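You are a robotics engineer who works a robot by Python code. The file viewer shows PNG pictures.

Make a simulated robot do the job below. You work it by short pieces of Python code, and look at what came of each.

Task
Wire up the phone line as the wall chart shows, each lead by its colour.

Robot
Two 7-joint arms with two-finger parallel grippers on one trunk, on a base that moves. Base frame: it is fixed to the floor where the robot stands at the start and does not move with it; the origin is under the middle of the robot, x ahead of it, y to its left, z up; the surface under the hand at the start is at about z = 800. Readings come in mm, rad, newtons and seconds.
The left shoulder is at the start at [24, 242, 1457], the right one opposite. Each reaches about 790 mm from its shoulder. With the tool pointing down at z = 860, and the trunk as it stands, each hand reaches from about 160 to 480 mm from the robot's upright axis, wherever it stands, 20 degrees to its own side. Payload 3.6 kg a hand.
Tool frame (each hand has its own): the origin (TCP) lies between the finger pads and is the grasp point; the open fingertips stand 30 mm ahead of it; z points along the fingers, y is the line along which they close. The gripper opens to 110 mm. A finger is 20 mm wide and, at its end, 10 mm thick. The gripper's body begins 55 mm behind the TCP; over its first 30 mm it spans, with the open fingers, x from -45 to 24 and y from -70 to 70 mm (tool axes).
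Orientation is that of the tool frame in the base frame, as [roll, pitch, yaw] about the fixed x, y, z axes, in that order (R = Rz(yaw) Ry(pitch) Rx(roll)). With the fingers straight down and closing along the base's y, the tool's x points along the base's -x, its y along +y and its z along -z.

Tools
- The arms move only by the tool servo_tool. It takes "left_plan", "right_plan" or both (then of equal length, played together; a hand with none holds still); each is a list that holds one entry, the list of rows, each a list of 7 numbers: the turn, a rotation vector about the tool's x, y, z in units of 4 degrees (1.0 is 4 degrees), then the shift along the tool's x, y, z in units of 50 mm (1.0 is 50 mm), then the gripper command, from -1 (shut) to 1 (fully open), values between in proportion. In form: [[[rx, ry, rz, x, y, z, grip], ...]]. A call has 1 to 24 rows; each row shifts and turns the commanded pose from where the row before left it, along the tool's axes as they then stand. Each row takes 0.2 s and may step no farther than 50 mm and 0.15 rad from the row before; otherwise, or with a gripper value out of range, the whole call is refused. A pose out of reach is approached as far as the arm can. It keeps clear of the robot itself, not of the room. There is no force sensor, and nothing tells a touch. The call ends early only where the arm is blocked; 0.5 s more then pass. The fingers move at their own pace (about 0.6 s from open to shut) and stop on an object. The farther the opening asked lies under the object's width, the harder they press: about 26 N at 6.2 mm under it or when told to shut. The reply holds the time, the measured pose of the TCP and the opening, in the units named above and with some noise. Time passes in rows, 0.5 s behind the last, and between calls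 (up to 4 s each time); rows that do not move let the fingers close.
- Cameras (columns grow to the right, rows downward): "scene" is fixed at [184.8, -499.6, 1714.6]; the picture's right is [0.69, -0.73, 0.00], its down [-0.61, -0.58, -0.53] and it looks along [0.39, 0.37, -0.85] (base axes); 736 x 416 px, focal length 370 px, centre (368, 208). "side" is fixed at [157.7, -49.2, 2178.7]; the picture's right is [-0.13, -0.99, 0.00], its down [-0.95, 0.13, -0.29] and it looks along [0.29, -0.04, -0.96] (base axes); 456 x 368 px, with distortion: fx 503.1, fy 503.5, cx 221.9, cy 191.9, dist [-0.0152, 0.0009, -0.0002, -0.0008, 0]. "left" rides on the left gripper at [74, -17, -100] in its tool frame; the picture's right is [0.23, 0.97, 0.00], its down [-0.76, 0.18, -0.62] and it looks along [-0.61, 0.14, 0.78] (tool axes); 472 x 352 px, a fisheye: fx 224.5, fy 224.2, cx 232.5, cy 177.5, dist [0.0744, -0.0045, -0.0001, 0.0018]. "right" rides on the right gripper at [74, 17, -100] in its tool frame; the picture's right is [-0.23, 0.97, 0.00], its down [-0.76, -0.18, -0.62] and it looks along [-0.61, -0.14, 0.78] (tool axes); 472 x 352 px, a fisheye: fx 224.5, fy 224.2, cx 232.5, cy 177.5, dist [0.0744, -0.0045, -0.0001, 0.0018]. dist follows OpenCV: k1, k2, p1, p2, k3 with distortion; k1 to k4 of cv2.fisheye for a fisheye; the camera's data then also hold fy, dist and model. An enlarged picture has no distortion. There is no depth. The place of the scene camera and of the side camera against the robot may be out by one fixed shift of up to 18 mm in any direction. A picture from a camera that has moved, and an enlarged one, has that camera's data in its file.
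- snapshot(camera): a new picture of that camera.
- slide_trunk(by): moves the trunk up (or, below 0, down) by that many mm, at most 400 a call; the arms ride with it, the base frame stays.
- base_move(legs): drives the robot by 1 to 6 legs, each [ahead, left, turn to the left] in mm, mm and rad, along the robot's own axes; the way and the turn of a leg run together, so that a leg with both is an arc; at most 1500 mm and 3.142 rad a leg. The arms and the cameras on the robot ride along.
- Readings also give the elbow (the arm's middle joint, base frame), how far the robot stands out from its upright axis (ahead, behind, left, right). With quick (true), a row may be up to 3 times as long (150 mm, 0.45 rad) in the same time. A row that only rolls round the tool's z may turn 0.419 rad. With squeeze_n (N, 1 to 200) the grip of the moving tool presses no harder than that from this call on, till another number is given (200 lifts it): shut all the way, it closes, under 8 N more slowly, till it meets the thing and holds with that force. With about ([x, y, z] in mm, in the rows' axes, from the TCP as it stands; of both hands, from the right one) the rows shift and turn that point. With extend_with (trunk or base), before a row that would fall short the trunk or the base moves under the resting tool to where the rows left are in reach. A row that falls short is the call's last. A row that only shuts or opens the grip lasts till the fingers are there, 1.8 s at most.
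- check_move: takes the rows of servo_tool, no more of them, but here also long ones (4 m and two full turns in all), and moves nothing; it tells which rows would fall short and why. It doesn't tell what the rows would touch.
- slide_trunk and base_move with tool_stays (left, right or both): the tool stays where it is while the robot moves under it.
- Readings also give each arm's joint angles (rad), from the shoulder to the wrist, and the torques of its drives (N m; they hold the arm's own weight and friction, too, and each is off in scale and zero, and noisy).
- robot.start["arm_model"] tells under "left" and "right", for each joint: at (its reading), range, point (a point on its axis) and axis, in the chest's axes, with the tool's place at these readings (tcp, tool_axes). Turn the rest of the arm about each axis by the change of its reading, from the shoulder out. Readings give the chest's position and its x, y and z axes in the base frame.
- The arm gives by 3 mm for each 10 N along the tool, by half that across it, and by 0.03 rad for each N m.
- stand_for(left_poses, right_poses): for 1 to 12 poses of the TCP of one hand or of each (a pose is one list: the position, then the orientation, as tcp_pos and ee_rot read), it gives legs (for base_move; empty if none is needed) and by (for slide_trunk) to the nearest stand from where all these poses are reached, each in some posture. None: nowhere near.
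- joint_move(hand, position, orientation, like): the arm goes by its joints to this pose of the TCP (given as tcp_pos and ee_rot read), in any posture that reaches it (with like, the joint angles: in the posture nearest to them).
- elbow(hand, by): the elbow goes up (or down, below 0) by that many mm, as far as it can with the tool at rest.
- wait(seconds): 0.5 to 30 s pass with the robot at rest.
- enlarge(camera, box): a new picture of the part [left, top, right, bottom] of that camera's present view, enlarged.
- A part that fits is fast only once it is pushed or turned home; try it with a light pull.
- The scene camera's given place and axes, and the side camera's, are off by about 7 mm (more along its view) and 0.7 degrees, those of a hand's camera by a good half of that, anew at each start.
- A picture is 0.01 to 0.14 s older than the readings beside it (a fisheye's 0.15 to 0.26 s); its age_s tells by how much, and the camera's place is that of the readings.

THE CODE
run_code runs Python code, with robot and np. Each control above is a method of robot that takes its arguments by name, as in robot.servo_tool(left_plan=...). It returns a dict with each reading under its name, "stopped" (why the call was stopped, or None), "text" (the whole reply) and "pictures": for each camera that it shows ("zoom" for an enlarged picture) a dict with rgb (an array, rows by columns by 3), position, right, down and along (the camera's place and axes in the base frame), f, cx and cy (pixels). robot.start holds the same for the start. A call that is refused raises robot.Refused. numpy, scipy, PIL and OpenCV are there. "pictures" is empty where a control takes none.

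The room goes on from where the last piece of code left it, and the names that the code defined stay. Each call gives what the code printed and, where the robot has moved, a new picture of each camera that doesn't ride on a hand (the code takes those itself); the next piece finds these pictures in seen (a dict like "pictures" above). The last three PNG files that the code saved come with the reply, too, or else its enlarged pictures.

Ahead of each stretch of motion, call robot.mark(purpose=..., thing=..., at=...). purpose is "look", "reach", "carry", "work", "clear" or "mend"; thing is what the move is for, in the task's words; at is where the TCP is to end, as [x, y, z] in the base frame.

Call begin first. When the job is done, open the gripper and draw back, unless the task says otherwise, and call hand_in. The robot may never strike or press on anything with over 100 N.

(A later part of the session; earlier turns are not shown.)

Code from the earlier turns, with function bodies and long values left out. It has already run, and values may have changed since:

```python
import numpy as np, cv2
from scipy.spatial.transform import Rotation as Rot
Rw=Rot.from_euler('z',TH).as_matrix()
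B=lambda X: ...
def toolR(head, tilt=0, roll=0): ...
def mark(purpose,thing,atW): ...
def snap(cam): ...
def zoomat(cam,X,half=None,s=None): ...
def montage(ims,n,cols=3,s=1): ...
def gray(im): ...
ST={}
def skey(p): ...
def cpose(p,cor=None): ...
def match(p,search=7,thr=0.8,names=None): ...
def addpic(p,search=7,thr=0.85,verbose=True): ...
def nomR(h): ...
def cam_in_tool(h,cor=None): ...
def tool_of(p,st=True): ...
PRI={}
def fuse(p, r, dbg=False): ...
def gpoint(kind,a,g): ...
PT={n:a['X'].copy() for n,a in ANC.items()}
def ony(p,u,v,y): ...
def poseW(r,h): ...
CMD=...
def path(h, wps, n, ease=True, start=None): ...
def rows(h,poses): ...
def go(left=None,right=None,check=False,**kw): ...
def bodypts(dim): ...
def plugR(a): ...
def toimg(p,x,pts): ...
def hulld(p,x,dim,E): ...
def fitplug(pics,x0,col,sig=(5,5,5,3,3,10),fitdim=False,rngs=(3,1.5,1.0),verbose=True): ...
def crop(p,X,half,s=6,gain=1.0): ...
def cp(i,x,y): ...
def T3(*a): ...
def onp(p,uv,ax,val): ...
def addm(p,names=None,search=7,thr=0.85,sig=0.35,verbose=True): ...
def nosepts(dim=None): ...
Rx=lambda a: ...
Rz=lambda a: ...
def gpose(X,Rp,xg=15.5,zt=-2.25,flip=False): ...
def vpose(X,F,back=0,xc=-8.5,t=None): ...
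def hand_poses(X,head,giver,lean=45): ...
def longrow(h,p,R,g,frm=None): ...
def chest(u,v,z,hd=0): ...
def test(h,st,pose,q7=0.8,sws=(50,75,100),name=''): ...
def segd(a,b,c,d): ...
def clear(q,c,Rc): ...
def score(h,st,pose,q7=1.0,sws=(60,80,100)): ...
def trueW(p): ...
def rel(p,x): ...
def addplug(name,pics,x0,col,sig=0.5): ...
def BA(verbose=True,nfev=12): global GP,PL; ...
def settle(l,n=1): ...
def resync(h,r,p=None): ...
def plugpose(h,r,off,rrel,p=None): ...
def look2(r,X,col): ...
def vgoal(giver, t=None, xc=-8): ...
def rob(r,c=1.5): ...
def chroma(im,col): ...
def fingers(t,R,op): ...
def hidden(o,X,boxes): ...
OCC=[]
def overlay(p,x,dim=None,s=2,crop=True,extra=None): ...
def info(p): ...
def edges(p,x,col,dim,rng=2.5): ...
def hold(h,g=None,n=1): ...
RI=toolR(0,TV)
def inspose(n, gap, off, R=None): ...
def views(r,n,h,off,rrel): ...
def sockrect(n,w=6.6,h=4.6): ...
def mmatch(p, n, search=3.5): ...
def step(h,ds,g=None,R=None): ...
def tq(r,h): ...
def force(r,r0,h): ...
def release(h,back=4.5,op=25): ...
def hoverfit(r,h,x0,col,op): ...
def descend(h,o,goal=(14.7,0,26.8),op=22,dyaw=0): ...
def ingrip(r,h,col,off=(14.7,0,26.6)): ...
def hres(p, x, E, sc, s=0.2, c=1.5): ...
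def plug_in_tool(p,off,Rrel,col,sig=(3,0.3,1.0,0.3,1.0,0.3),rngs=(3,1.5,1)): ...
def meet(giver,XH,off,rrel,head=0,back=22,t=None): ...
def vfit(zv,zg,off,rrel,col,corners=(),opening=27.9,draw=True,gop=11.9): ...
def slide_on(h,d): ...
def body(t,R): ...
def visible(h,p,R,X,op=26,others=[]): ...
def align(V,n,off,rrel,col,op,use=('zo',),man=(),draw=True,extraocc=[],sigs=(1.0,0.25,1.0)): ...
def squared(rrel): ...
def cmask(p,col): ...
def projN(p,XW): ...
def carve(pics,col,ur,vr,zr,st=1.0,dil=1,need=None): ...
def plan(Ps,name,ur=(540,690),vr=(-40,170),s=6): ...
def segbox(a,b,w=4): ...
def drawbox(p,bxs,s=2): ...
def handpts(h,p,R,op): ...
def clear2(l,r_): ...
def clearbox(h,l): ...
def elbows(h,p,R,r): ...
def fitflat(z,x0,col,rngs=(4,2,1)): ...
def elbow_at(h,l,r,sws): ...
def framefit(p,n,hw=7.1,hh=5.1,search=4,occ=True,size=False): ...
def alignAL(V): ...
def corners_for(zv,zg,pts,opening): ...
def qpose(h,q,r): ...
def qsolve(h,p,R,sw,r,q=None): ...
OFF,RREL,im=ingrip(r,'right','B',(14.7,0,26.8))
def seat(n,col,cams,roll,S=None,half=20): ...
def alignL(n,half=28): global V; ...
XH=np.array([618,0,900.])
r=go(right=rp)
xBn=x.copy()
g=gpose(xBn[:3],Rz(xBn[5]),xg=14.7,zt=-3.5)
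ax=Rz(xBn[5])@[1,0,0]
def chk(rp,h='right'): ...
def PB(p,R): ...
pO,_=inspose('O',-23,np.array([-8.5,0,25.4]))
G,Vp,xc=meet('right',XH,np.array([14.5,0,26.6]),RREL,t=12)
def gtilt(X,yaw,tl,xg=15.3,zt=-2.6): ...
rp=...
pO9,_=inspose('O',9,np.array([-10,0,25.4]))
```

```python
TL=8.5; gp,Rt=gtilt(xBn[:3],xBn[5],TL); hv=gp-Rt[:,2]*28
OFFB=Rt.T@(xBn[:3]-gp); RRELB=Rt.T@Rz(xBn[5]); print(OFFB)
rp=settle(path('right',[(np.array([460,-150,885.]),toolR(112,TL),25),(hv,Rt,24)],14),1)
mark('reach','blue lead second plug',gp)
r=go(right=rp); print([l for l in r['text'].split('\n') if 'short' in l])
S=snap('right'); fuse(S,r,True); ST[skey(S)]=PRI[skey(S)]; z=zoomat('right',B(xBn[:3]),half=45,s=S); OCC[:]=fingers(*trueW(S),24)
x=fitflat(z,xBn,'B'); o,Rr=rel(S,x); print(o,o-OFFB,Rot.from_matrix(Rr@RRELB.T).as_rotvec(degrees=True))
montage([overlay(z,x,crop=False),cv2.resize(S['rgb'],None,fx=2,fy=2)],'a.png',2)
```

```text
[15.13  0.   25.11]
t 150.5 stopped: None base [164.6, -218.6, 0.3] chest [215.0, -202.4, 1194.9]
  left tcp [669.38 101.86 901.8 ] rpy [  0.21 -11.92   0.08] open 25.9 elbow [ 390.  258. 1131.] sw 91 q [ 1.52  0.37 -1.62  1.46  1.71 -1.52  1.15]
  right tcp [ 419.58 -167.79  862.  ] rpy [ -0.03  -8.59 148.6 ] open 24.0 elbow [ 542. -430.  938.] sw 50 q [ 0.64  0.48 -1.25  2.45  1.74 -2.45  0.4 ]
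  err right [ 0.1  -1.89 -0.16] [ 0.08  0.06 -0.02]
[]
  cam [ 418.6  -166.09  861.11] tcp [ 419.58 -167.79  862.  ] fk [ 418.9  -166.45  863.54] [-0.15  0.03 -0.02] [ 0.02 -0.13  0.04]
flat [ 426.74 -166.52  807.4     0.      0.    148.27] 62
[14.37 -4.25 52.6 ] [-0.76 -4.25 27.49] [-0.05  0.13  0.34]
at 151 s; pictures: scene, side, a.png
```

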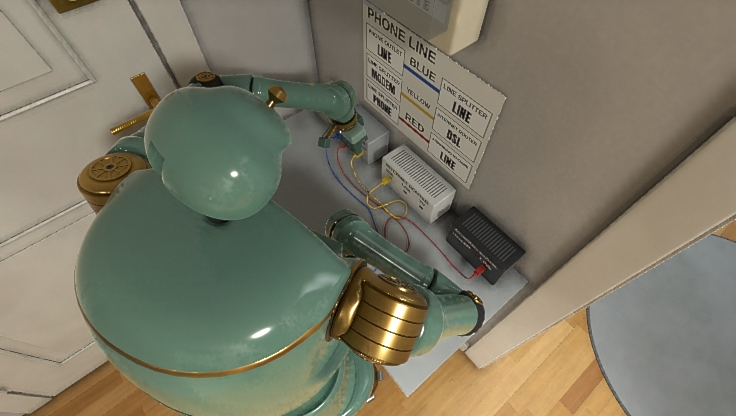

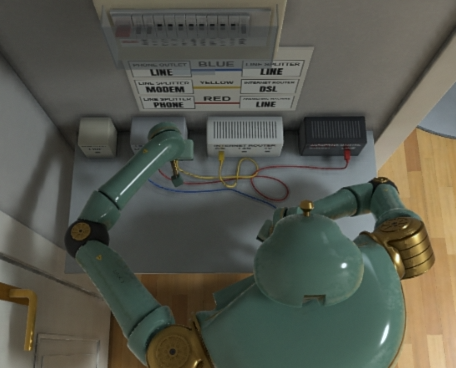

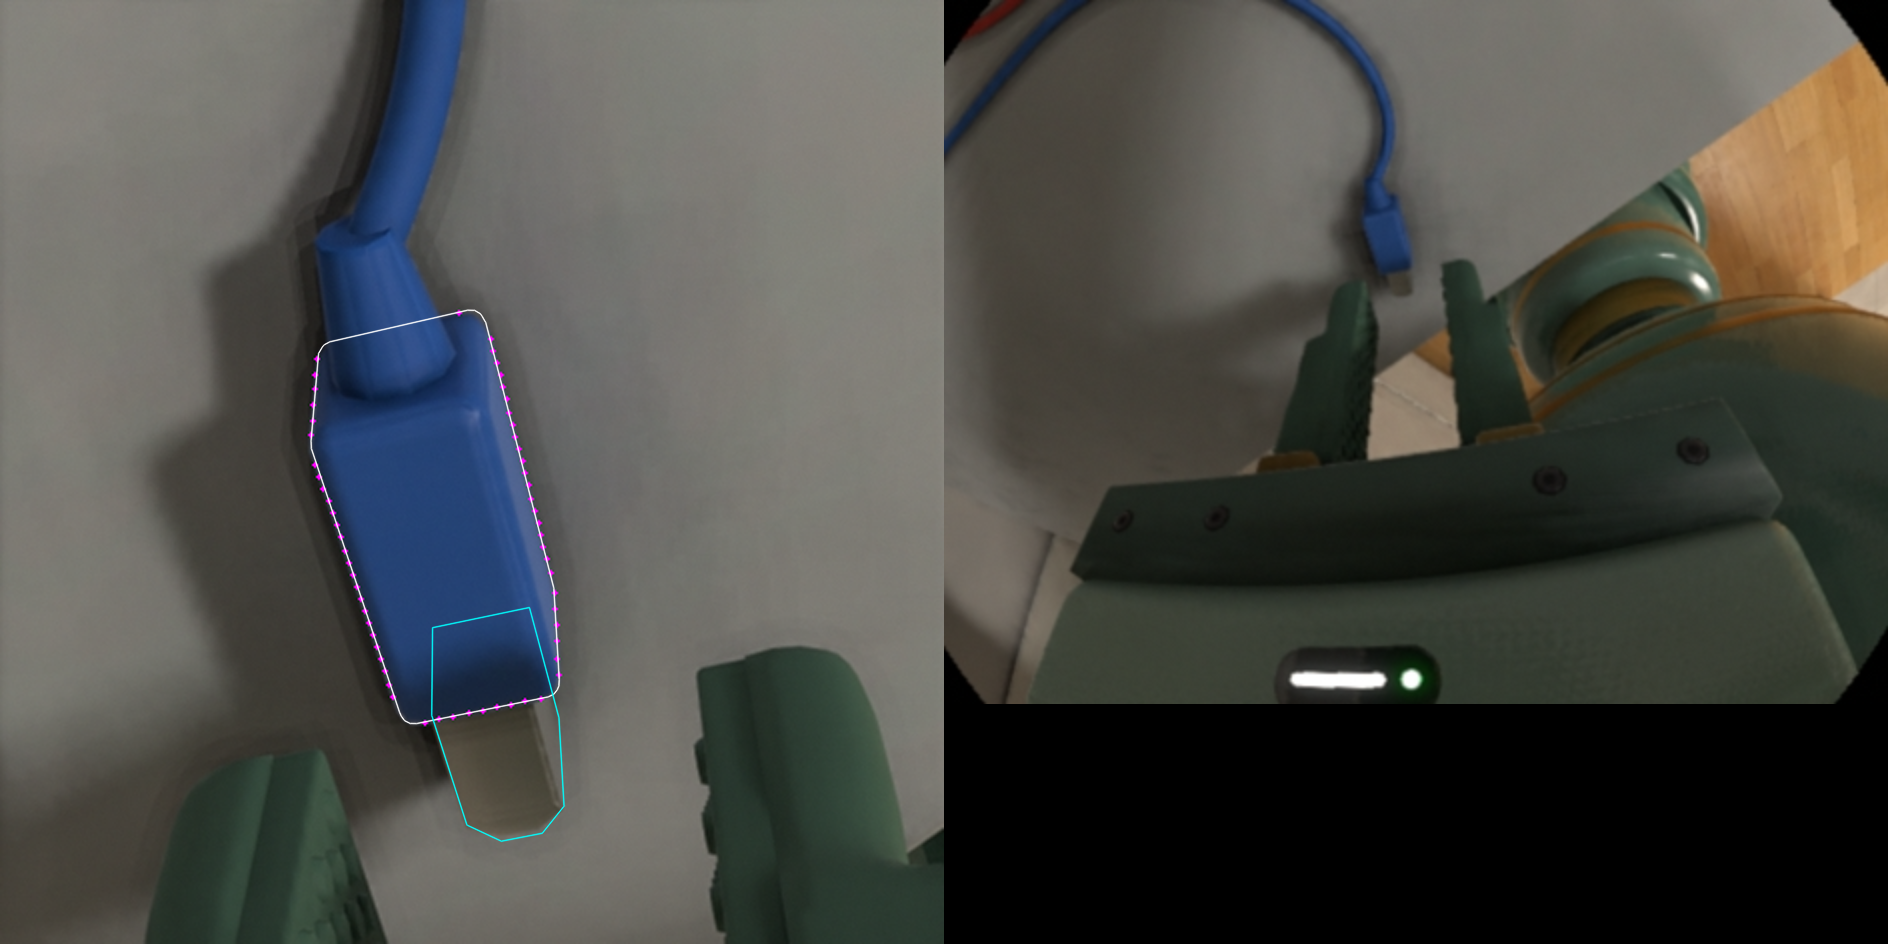

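```python
rp=descend('right',o,goal=OFFB,op=23); print(chk(rp))
r=go(right=rp); print([l for l in r['text'].split('\n') if 'short' in l])
def ingrip2(r,h,col,off,rrel):
    S=snap(h); fuse(S,r); t,R=trueW(S); z=zoomat(h,B(t+R@off),half=45,s=S); OCC[:]=fingers(t,R,r[h+'_opening'])
    o,Rr,x=plug_in_tool(z,np.array(off,float),rrel,col,sig=(3,0.3,0.5,0.3,1.0,0.3)); return o,Rr,overlay(z,x,crop=False)
OFF,RREL,im=ingrip2(r,'right','B',OFFB,RRELB); print(OFF,Rot.from_matrix(RREL@RRELB.T).as_rotvec(degrees=True)); montage([im],'a.png')
RREL=RRELB.copy(); OFF[1]=0
xg=(-RREL.T@OFF)[0]+np.tan(np.radians(TL))*(-RREL.T@OFF)[2]; xc=xg-25.6; print(xg,xc)
Rp_,F_=hand_poses(XH,0,'right'); RG=Rp_@RREL.T; G=(XH-RG@OFF,RG); Vp=vpose(XH,F_,22,xc=xc,t=12)
p,R,_=CMD['right']
rp=path('right',[(p-R[:,2]*24+[6,0,0],R,0),(np.array([480,-125,895.]),toolR(100,TL),0),(np.array([560,-65,915.]),Rz(48)@Rx(24)@toolR(0,TL),0),(G[0],G[1],0)],26)
print(chk(rp[:13])); print([round(np.linalg.norm(cv2.Rodrigues(a[1].T@b[1])[0]),3) for a,b in zip(rp,rp[1:])])
```

```text
every row is in reach
t 152.1 stopped: None base [164.6, -218.6, 0.3] chest [214.9, -202.4, 1195.3]
  left tcp [669.38 101.86 901.8 ] rpy [  0.21 -11.92   0.08] open 25.9 elbow [ 390.  258. 1131.] sw 91 q [ 1.52  0.37 -1.62  1.46  1.71 -1.52  1.15]
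  right tcp [ 416.37 -160.45  834.6 ] rpy [  0.03  -8.71 148.54] open 12.0 elbow [ 511. -439.  924.] sw 45 q [ 0.52  0.46 -1.21  2.37  1.59 -2.41  0.26]
  err right [-1.22 -0.69 -0.49] [ 0.08  0.2  -0.06]
[]
in tool [15.66  0.32 25.08] rot [-0.06 -0.38  0.22] n 50 med 0.18
[15.66  0.32 25.08] [-0.06 -0.38  0.22]
15.833946305558184 -9.766053694441817
every row is in reach
[np.float64(0.093), np.float64(0.115), np.float64(0.115), np.float64(0.115), np.float64(0.115), np.float64(0.115), np.float64(0.115), np.float64(0.112), np.float64(0.115), np.float64(0.115), np.float64(0.115), np.float64(0.115), np.float64(0.115), np.float64(0.115), np.float64(0.115), np.float64(0.115), np.float64(0.113), np.float64(0.115), np.float64(0.115), np.float64(0.115), np.float64(0.115), np.float64(0.115), np.float64(0.115), np.float64(0.092), np.float64(0.046)]
at 152 s; pictures: scene, side, a.png
```

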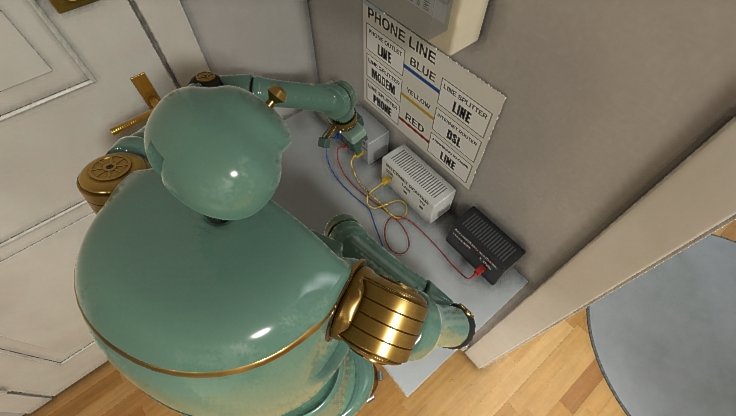

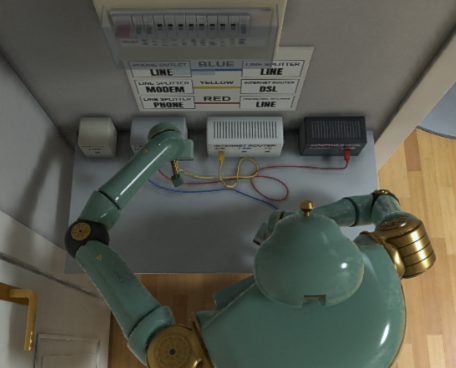

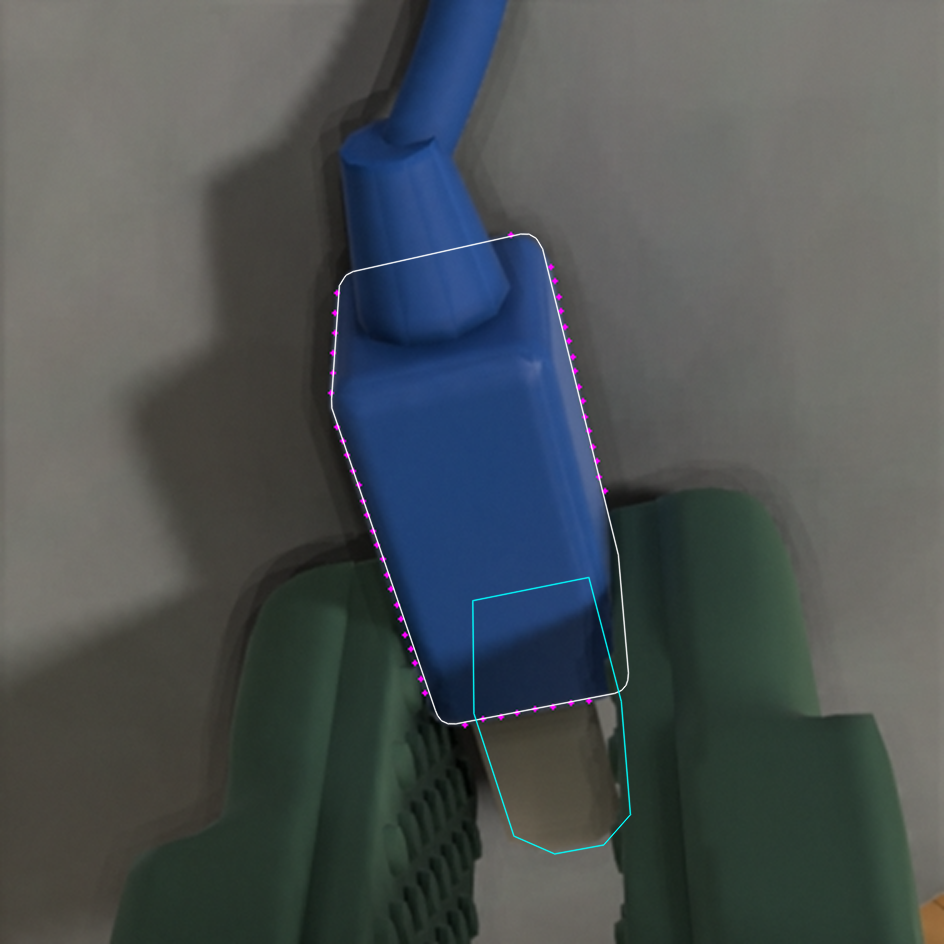

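```python
rp=settle(path('right',[(p-R[:,2]*24+[6,0,0],R,0),(np.array([480,-125,895.]),toolR(100,TL),0),(np.array([560,-65,915.]),Rz(48)@Rx(24)@toolR(0,TL),0),(G[0],G[1],0)],22),2)
far=Vp[0]-Vp[1][:,2]*30
lp=hold('left',n=10)+path('left',[(far+[6,0,-4],Rx(4)@Vp[1],27),(Vp[0],Vp[1],27.5)],12); lp=settle(lp,24-len(lp))
print(clear2(lp,rp),clearbox('left',lp)); elbow_at('left',lp[10::3],r,(78,91))
t=robot.check_move(left_plan=[rows('left',lp)],right_plan=[rows('right',rp)])['text']; print(t)
```

```text
[216. 208. 201. 193. 183. 174. 167. 162. 156. 148. 145. 138. 123. 110.  95.  87.  68.  54.  42.  31.  14.   5.   5.   5.] [14.9 14.9 14.9 14.9 14.9 14.9 14.9 14.9 14.9 14.9 22.8 36.1 48.  58.5 67.6 75.2 81.2 85.5 88.3 90.8 90.6 88.8 88.8 88.8]
78 ['376,257,1095', '341,292,1103', '316,309,1100', '304,312,1090', '307,305,1077']
91 ['383,264,1135', '348,300,1148', '323,317,1147', '313,321,1136', '319,314,1121']
every row is in reach
at 152 s; pictures: scene, side
```

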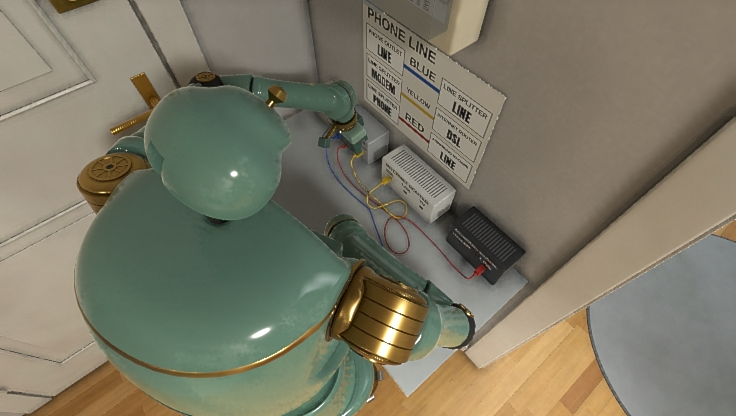

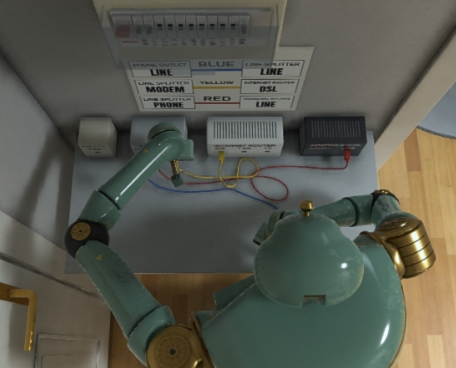

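```python
Vp=vpose(XH,F_,24,xc=xc,t=12)
lp=hold('left',n=10)+path('left',[(far+[6,0,-4],Rx(4)@Vp[1],27),(Vp[0],Vp[1],27.5)],12); lp=settle(lp,24-len(lp))
mark('carry','blue lead second plug to the other hand',G[0])
r=go(left=lp,right=rp); print([l for l in r['text'].split('\n') if 'short' in l])
X,Rp=plugpose('right',r,OFF,RREL); zl,zr=look2(r,X,'B')
o,Rr=vfit(zl,zr,OFF,RREL,'B',opening=r['left_opening']); og,Rg_=vgoal('right',xc=xc,t=12); print(o,og,o-og,Rot.from_matrix(Rr@Rg_.T).as_rotvec(degrees=True))
A=snap('left'); fuse(A,r,True); O_=snap('right'); fuse(O_,r,True)
montage([zoomat('left',B(PT['DSL']-[8,0,0]),half=22,s=A),zoomat('right',B(PT['SP']-[8,0,0]),half=34,s=O_)],'b.png',2,2)
```

```text
t 157.0 stopped: None base [164.6, -218.6, 0.3] chest [215.0, -202.3, 1195.1]
  left tcp [595.29  32.87 935.4 ] rpy [-45.87  -8.42   8.68] open 26.8 elbow [ 304.  307. 1077.] sw 77 q [ 1.23  0.65 -1.32  1.74  2.08 -1.14  0.83]
  right tcp [630.93 -19.31 920.1 ] rpy [45.53 -6.13 -5.94] open 11.9 elbow [ 508. -390.  918.] sw 29 q [ 0.52  0.28 -0.61  2.04  1.09 -1.62  1.81]
  err left [-2.97 -0.33  2.2 ] [-0.24 -0.    0.1 ]
  err right [ 1.15 -0.13  0.92] [ 0.19 -0.15  0.11]
[]
  cam [595.83  33.69 935.57] tcp [595.29  32.87 935.4 ] fk [595.54  34.04 936.9 ] [-0.03  0.01 -0.03] [ 0.05 -0.03  0.08]
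  cam [631.58 -20.95 919.91] tcp [630.93 -19.31 920.1 ] fk [630.5  -18.95 921.07] [ 0.17  0.02 -0.08] [0.06 0.07 0.01]
shift [-0.48  1.28 -0.34 -0.05 -0.19 -0.25] n 46 med 0.31 []
[-12.68   0.85  52.93] [-9.55  0.   26.03] [-3.13  0.85 26.9 ] [-0.09 -0.14  0.43]
  cam [595.83  33.69 935.57] tcp [595.29  32.87 935.4 ] fk [595.54  34.04 936.9 ] [-0.03  0.01 -0.03] [ 0.05 -0.03  0.08]
  cam [631.58 -20.95 919.91] tcp [630.93 -19.31 920.1 ] fk [630.5  -18.95 921.07] [ 0.17  0.02 -0.08] [0.06 0.07 0.01]
at 157 s; pictures: scene, side, a.png, b.png
```

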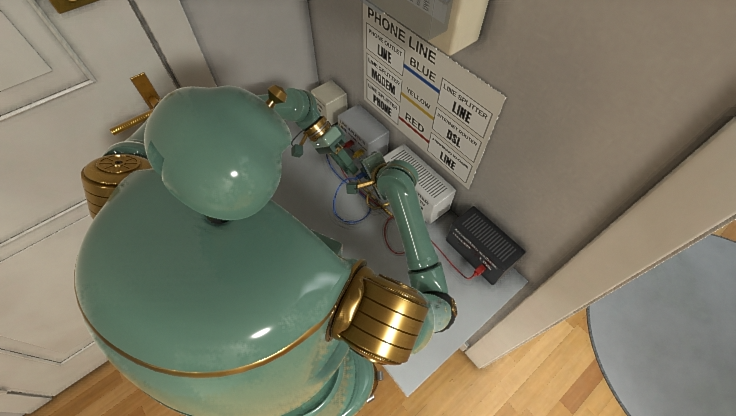

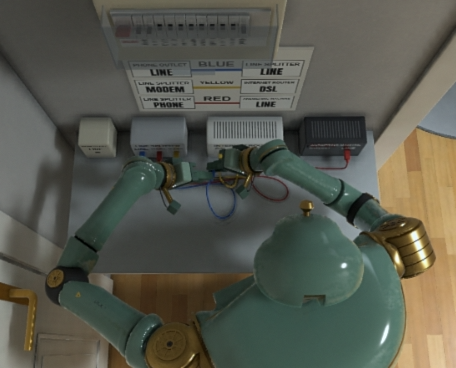

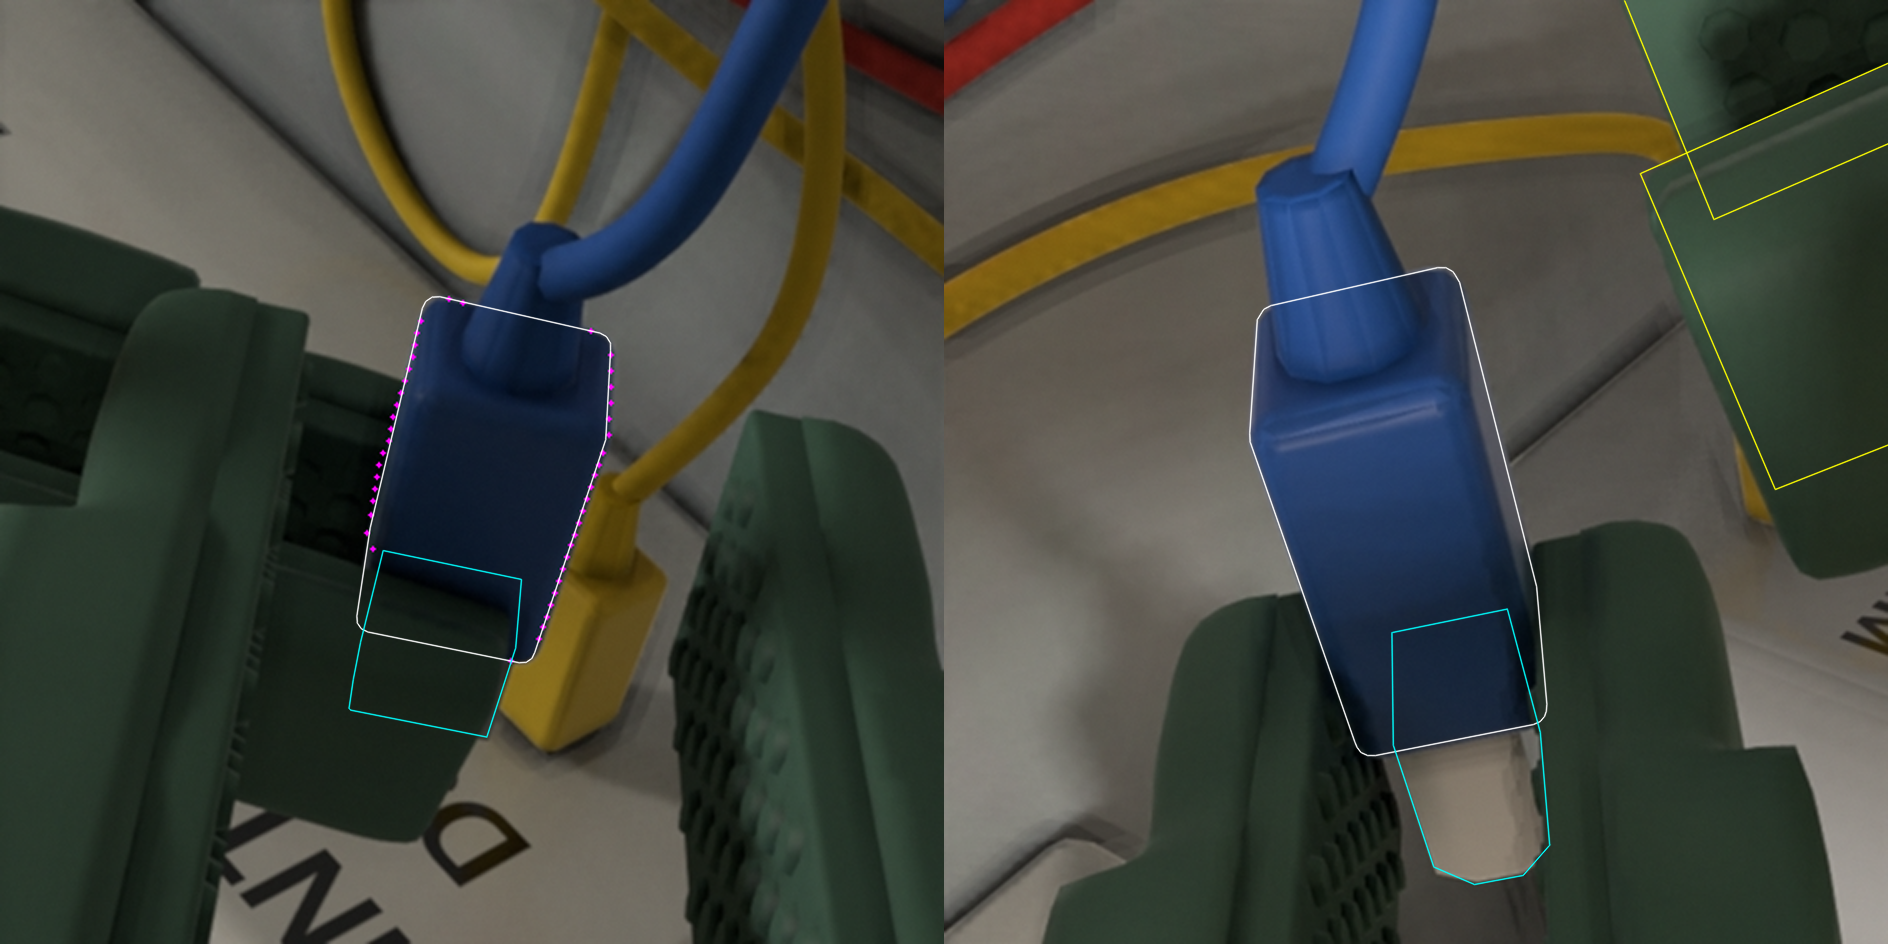

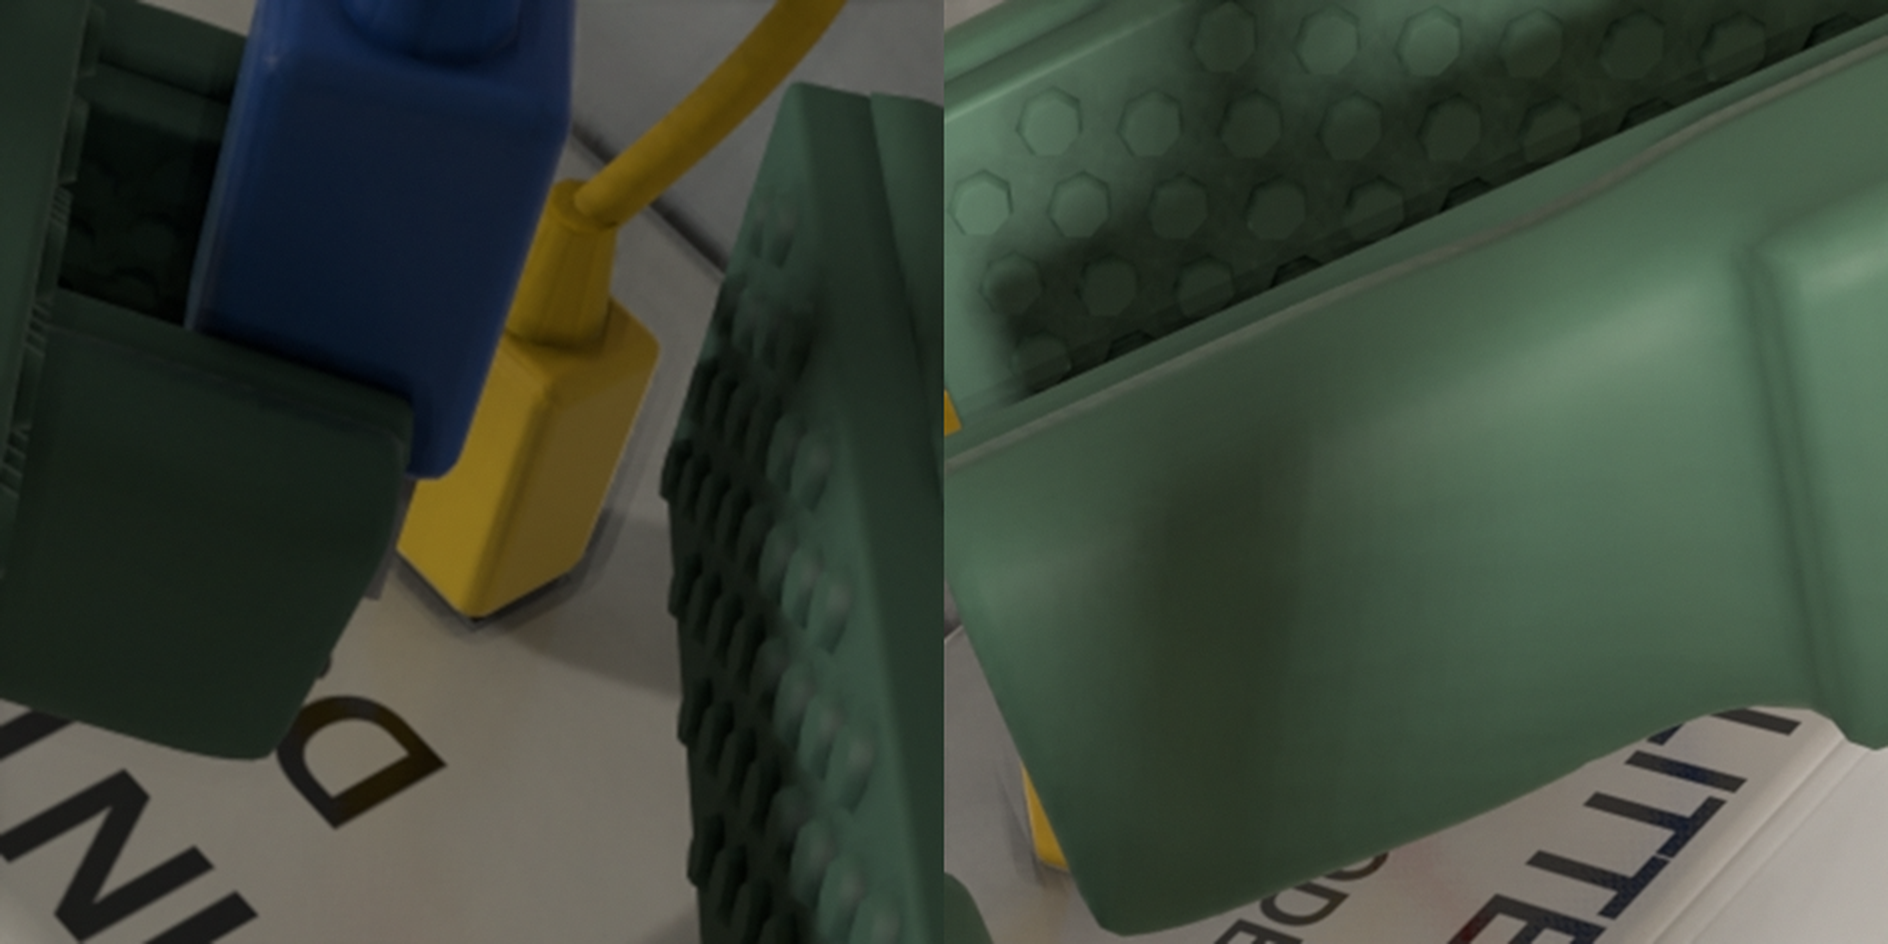

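```python
c1=corners_for(zl,zr,[(1610,-30),(1650,190)],r['left_opening'])[1:]
o,Rr=vfit(zl,zr,OFF,RREL,'B',corners=c1,opening=r['left_opening'],draw=False); d=o-og; print(o,d)
d[0]+=1.3; d[1]*=0.5
mark('reach','blue lead second plug (from the right hand)',CMD['left'][0]+CMD['left'][1]@d)
lp=slide_on('left',d); r=go(left=settle(lp,1))
X,Rp=plugpose('right',r,OFF,RREL); zl,zr=look2(r,X,'B')
o,Rr=vfit(zl,zr,OFF,RREL,'B',opening=r['left_opening']); print(o,og,o-og,Rot.from_matrix(Rr@Rg_.T).as_rotvec(degrees=True))
```

```text
shift [-1.24  1.17 -0.5  -0.12 -0.12 -0.17] n 47 med 0.38 [-1.   -0.94]
[-11.9    0.88  52.95] [-2.35  0.88 26.92]
t 158.1 stopped: None base [164.6, -218.6, 0.3] chest [215.0, -202.3, 1195.0]
  left tcp [601.87  14.89 915.1 ] rpy [-45.87  -8.31   8.57] open 23.9 elbow [ 313.  294. 1062.] sw 77 q [ 1.2   0.59 -1.34  1.7   2.02 -1.11  0.82]
  right tcp [630.73 -19.34 920.  ] rpy [45.47 -6.19 -5.71] open 11.9 elbow [ 508. -390.  916.] sw 30 q [ 0.52  0.28 -0.61  2.04  1.09 -1.62  1.81]
  err left [-3.01 -0.15  0.68] [-0.25  0.11 -0.02]
  cam [602.24  16.8  915.75] tcp [601.87  14.89 915.1 ] fk [602.67  15.46 918.01] [-0.1   0.02 -0.16] [-0.14  0.   -0.04]
  cam [631.45 -21.   919.79] tcp [630.73 -19.34 920.  ] fk [630.99 -18.73 921.77] [ 0.15 -0.01  0.06] [ 0.14 -0.02 -0.07]
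shift [ 0.09  2.04 -1.74  0.06 -0.17 -0.18] n 46 med 0.22 []
[-12.17   0.21  26.86] [-9.55  0.   26.03] [-2.62  0.21  0.83] [-0.11 -0.31  0.41]
at 158 s; pictures: scene, side, a.png
```

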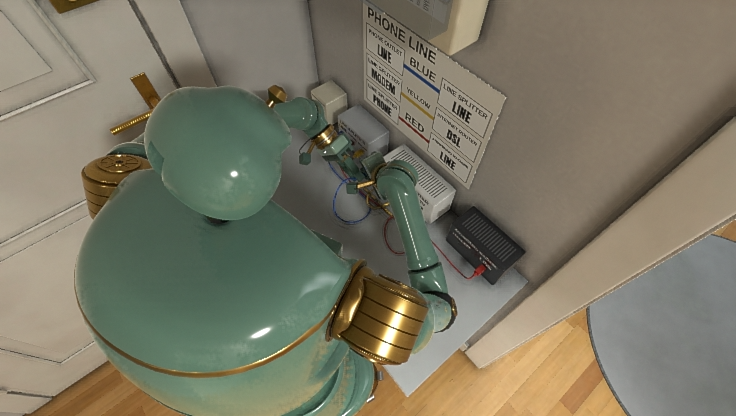

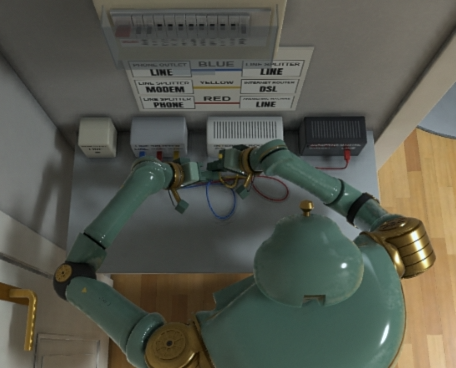

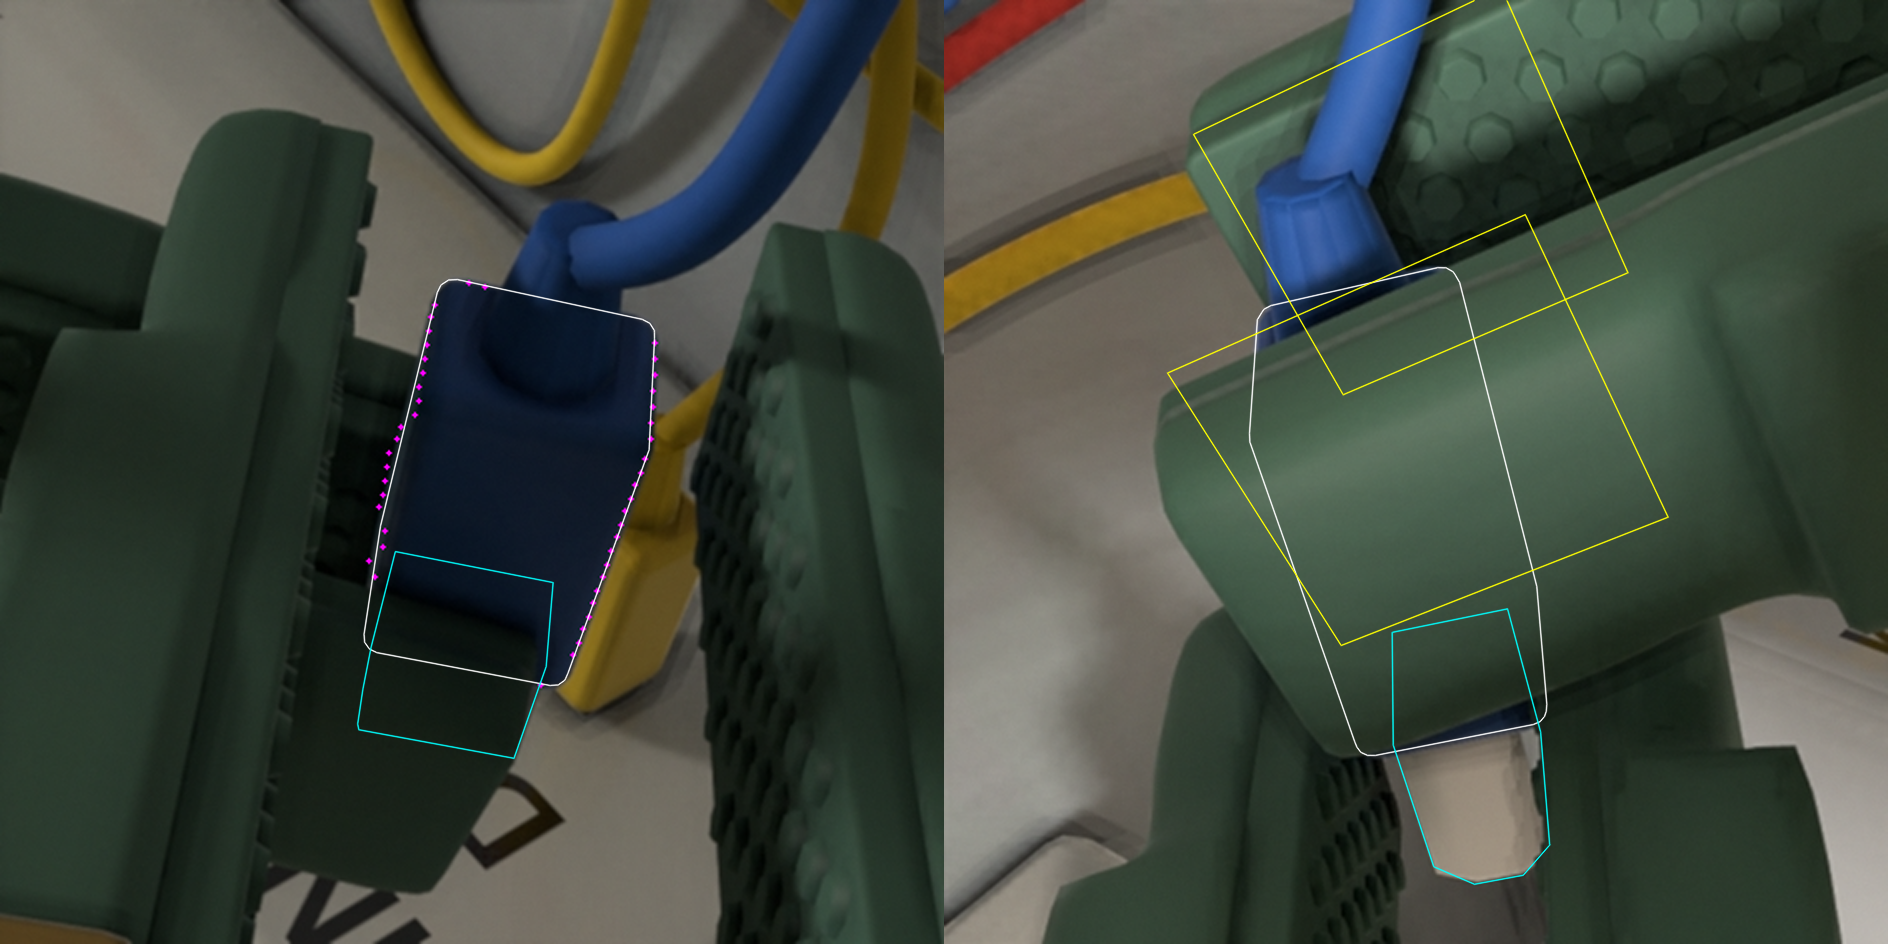

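```python
p,R,_=CMD['left']; p1=p+R@[-1.2,0,0]; r=go(left=[(p1,R,24),(p1,R,0)])
X,Rp=plugpose('right',r,OFF,RREL); zl,zr=look2(r,X,'B')
o,Rr=vfit(zl,zr,OFF,RREL,'B',opening=r['left_opening']); print(o,Rot.from_matrix(Rr@Rg_.T).as_rotvec(degrees=True))
VOFF=np.array([o[0],0,o[2]]); VREL=squared(Rr); print(Rot.from_matrix(RI@VREL).as_euler('xyz',degrees=True))
pO,_=inspose('O',9,VOFF); print(pO)
lp=settle(path('left',[(np.array([615,130,922.]),Rx(-26)@RI,0),(np.array([628,280,898.]),Rx(-5)@RI,0),(pO,RI,0)],15),2)
elbow_at('left',lp[::3],r,(77,90)); print(clearbox('left',lp))
p,R,_=CMD['right']; ret=[(p,R,27),(p-R[:,2]*14,R,27),(p-R[:,2]*34,R,27)]
print(visible('right',ret[-1][0],R,PT['O']-[5,0,0],others=fingers(pO,RI,14)+body(pO,RI)),visible('right',ret[-1][0],R,PT['O']-[20,0,0],op=27,others=[]))
print(chk(lp+[(pO+[33,0,0],RI,0)],'left'))
montage([zoomat('side',B([570,50,820]),half=70)],'b.png',1,2)
```

```text
t 158.8 stopped: None base [164.6, -218.6, 0.3] chest [215.0, -202.3, 1195.0]
  left tcp [604.89  14.19 916.5 ] rpy [-45.76  -8.25   8.68] open 13.9 elbow [ 314.  295. 1064.] sw 77 q [ 1.21  0.59 -1.34  1.69  2.02 -1.11  0.83]
  right tcp [630.76 -19.54 920.5 ] rpy [45.35 -6.13 -5.83] open 11.9 elbow [ 508. -390.  916.] sw 30 q [ 0.52  0.28 -0.61  2.04  1.09 -1.62  1.81]
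  err left [-1.17 -1.03  1.9 ] [-0.15  0.18  0.12]
  cam [605.33  14.39 917.17] tcp [604.89  14.19 916.5 ] fk [604.29  15.56 917.8 ] [ 0.    0.04 -0.02] [ 0.07  0.01 -0.  ]
  cam [631.46 -21.2  920.37] tcp [630.76 -19.54 920.5 ] fk [631.37 -19.57 921.16] [ 0.05  0.06 -0.07] [-0.05 -0.06 -0.07]
shift [ 0.96  0.55  0.29  0.   -0.07 -0.1 ] n 25 med 0.24 []
[-10.3   -0.13  25.07] [-0.07 -0.33  0.28]
[90.   -0.33  0.  ]
[653.45 323.   867.6 ]
77 ['315,296,1068', '307,309,1086', '300,318,1097', '297,321,1101', '310,312,1097', '328,299,1093']
90 ['327,306,1112', '315,318,1129', '306,326,1139', '302,328,1139', '315,319,1130', '332,305,1121']
[79.9 79.3 76.4 74.5 72.6 70.8 69.2 67.8 66.2 64.2 61.7 57.7 48.6 38.7 33.5 33.5 33.5]
(True, array([ 27., -31.])) (True, array([ 27., -33.]))
every row is in reach
at 159 s; pictures: scene, side, a.png, b.png
```

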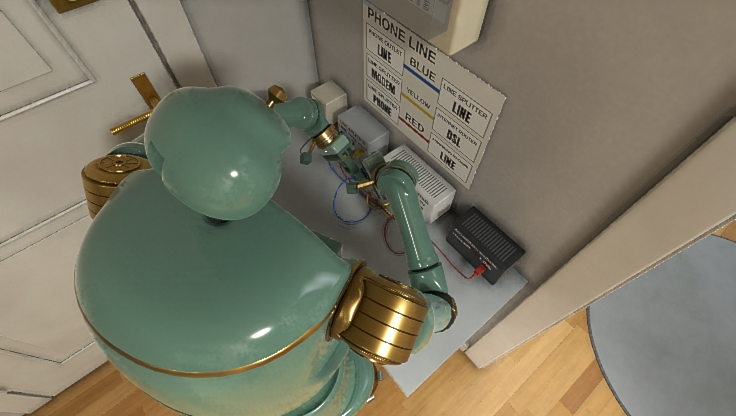

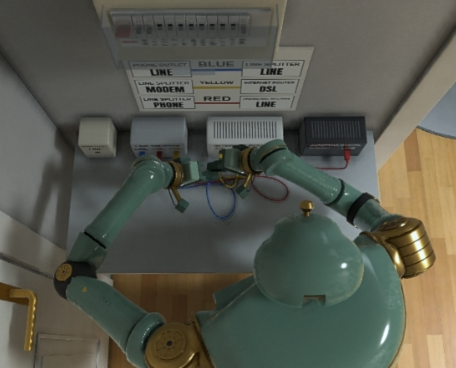

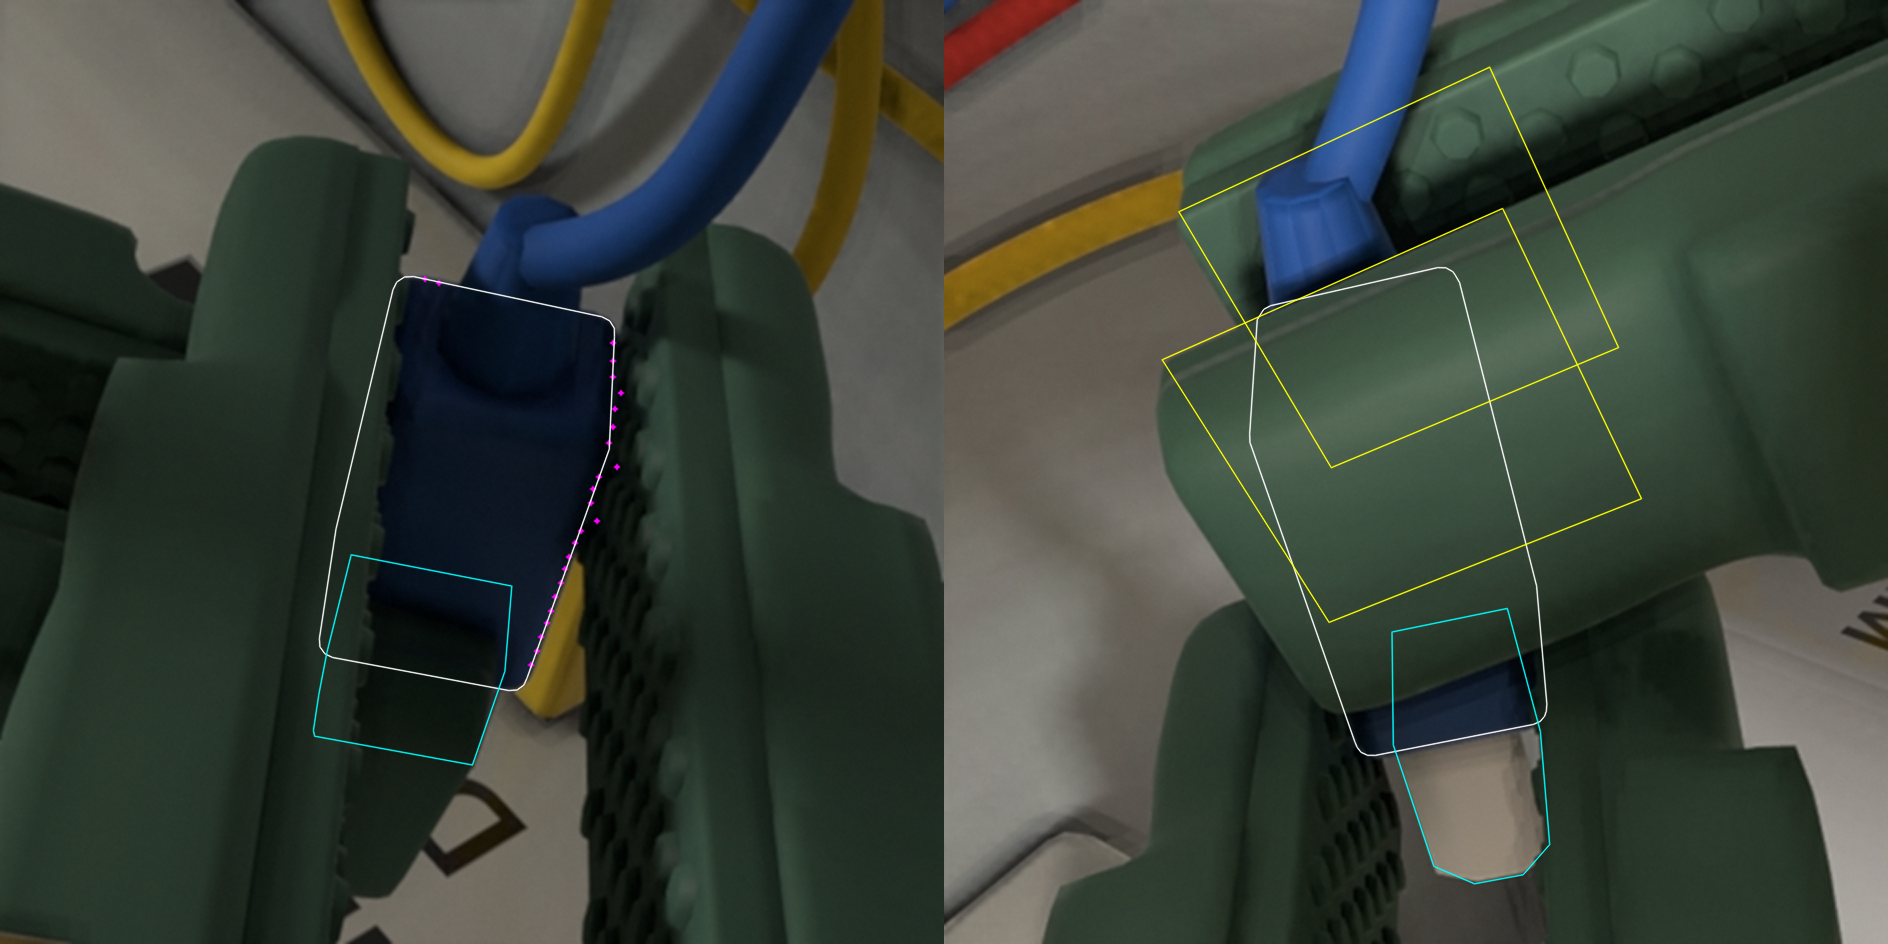

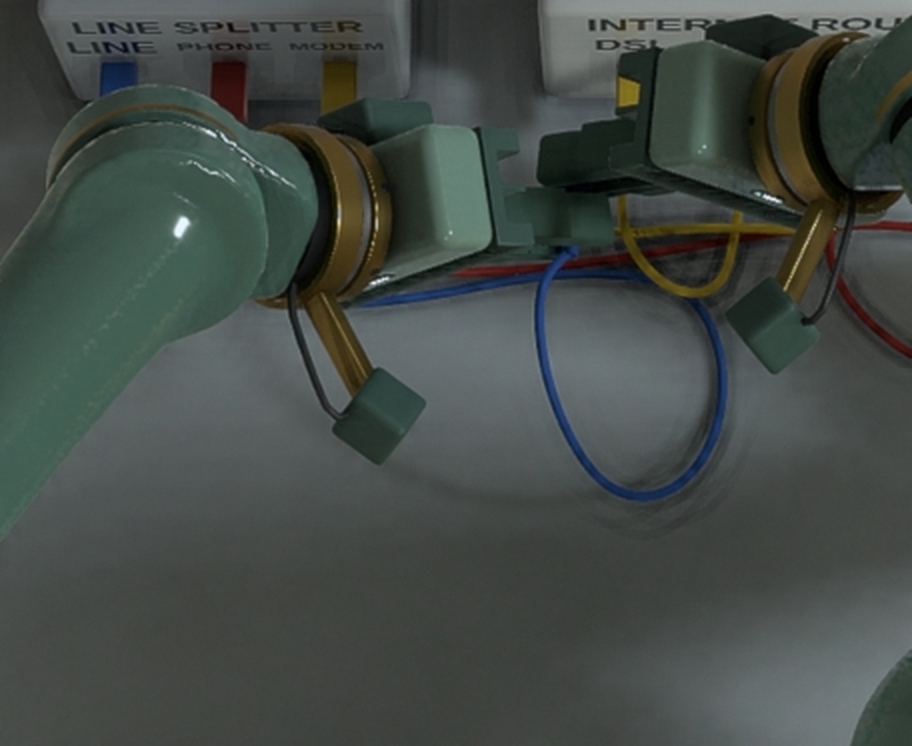

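```python
mark('clear','blue lead second plug (passed to the left hand)',ret[-1][0])
r=go(right=ret)
lp=settle(path('left',[(np.array([626,130,924.]),Rx(-24)@RI,0),(np.array([637,280,896.]),Rx(-4)@RI,0),(pO,RI,0)],15),2)
mark('carry','blue lead second plug to phone outlet LINE',pO)
r=go(left=lp); print([l for l in r['text'].split('\n') if 'short' in l])
d,x,o2=alignL('O',22)
```

```text
t 160.2 stopped: None base [164.6, -218.6, 0.3] chest [215.1, -202.2, 1195.0]
  left tcp [605.07  14.32 916.8 ] rpy [-45.76  -8.25   8.74] open 13.9 elbow [ 315.  294. 1064.] sw 77 q [ 1.21  0.59 -1.34  1.69  2.02 -1.11  0.83]
  right tcp [624.53 -43.49 942.8 ] rpy [45.3  -6.19 -6.05] open 27.2 elbow [ 515. -408.  922.] sw 32 q [ 0.52  0.34 -0.58  2.16  1.17 -1.71  1.9 ]
  err right [-0.23 -0.54 -0.15] [-0.04 -0.19 -0.02]
t 163.8 stopped: None base [164.6, -218.6, 0.3] chest [215.0, -202.4, 1194.9]
  left tcp [651.6  321.36 868.1 ] rpy [  0.03 -11.92   0.08] open 13.9 elbow [ 329.  304. 1110.] sw 85 q [ 1.4   0.61 -1.46  1.09  1.76 -1.4   0.45]
  right tcp [625.48 -43.87 942.9 ] rpy [45.35 -6.13 -6.  ] open 27.2 elbow [ 518. -409.  920.] sw 32 q [ 0.52  0.34 -0.58  2.16  1.17 -1.71  1.9 ]
  err left [-1.85 -1.64  0.5 ] [0.03 0.08 0.08]
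[]
  cam [652.17 320.64 867.56] tcp [651.6  321.36 868.1 ] fk [651.33 321.67 869.8 ] [-0.03  0.09  0.02] [ 0.07 -0.05  0.15]
  cam [624.28 -43.4  944.23] tcp [625.48 -43.87 942.9 ] fk [624.32 -43.17 944.4 ] [-0.14  0.01 -0.01] [-0.16  0.02 -0.04]
tip-socket [-10.41  -1.65   1.19] sd [0.19 0.27 0.25] plug rpy [90.03 -0.44  0.1 ] in-hand [ 0.03 -0.15 -0.22  0.04 -0.11 -0.04] shifts [-0.06  0.78  0.82  1.04 -1.58 -2.  ] n {'A': 19, 'zo': 27} [('A', 'O'), ('zo', 'O'), ('zo', 'Ot'), ('zo', 'Ou')] max 1.4
at 164 s; pictures: scene, side, a.png
```

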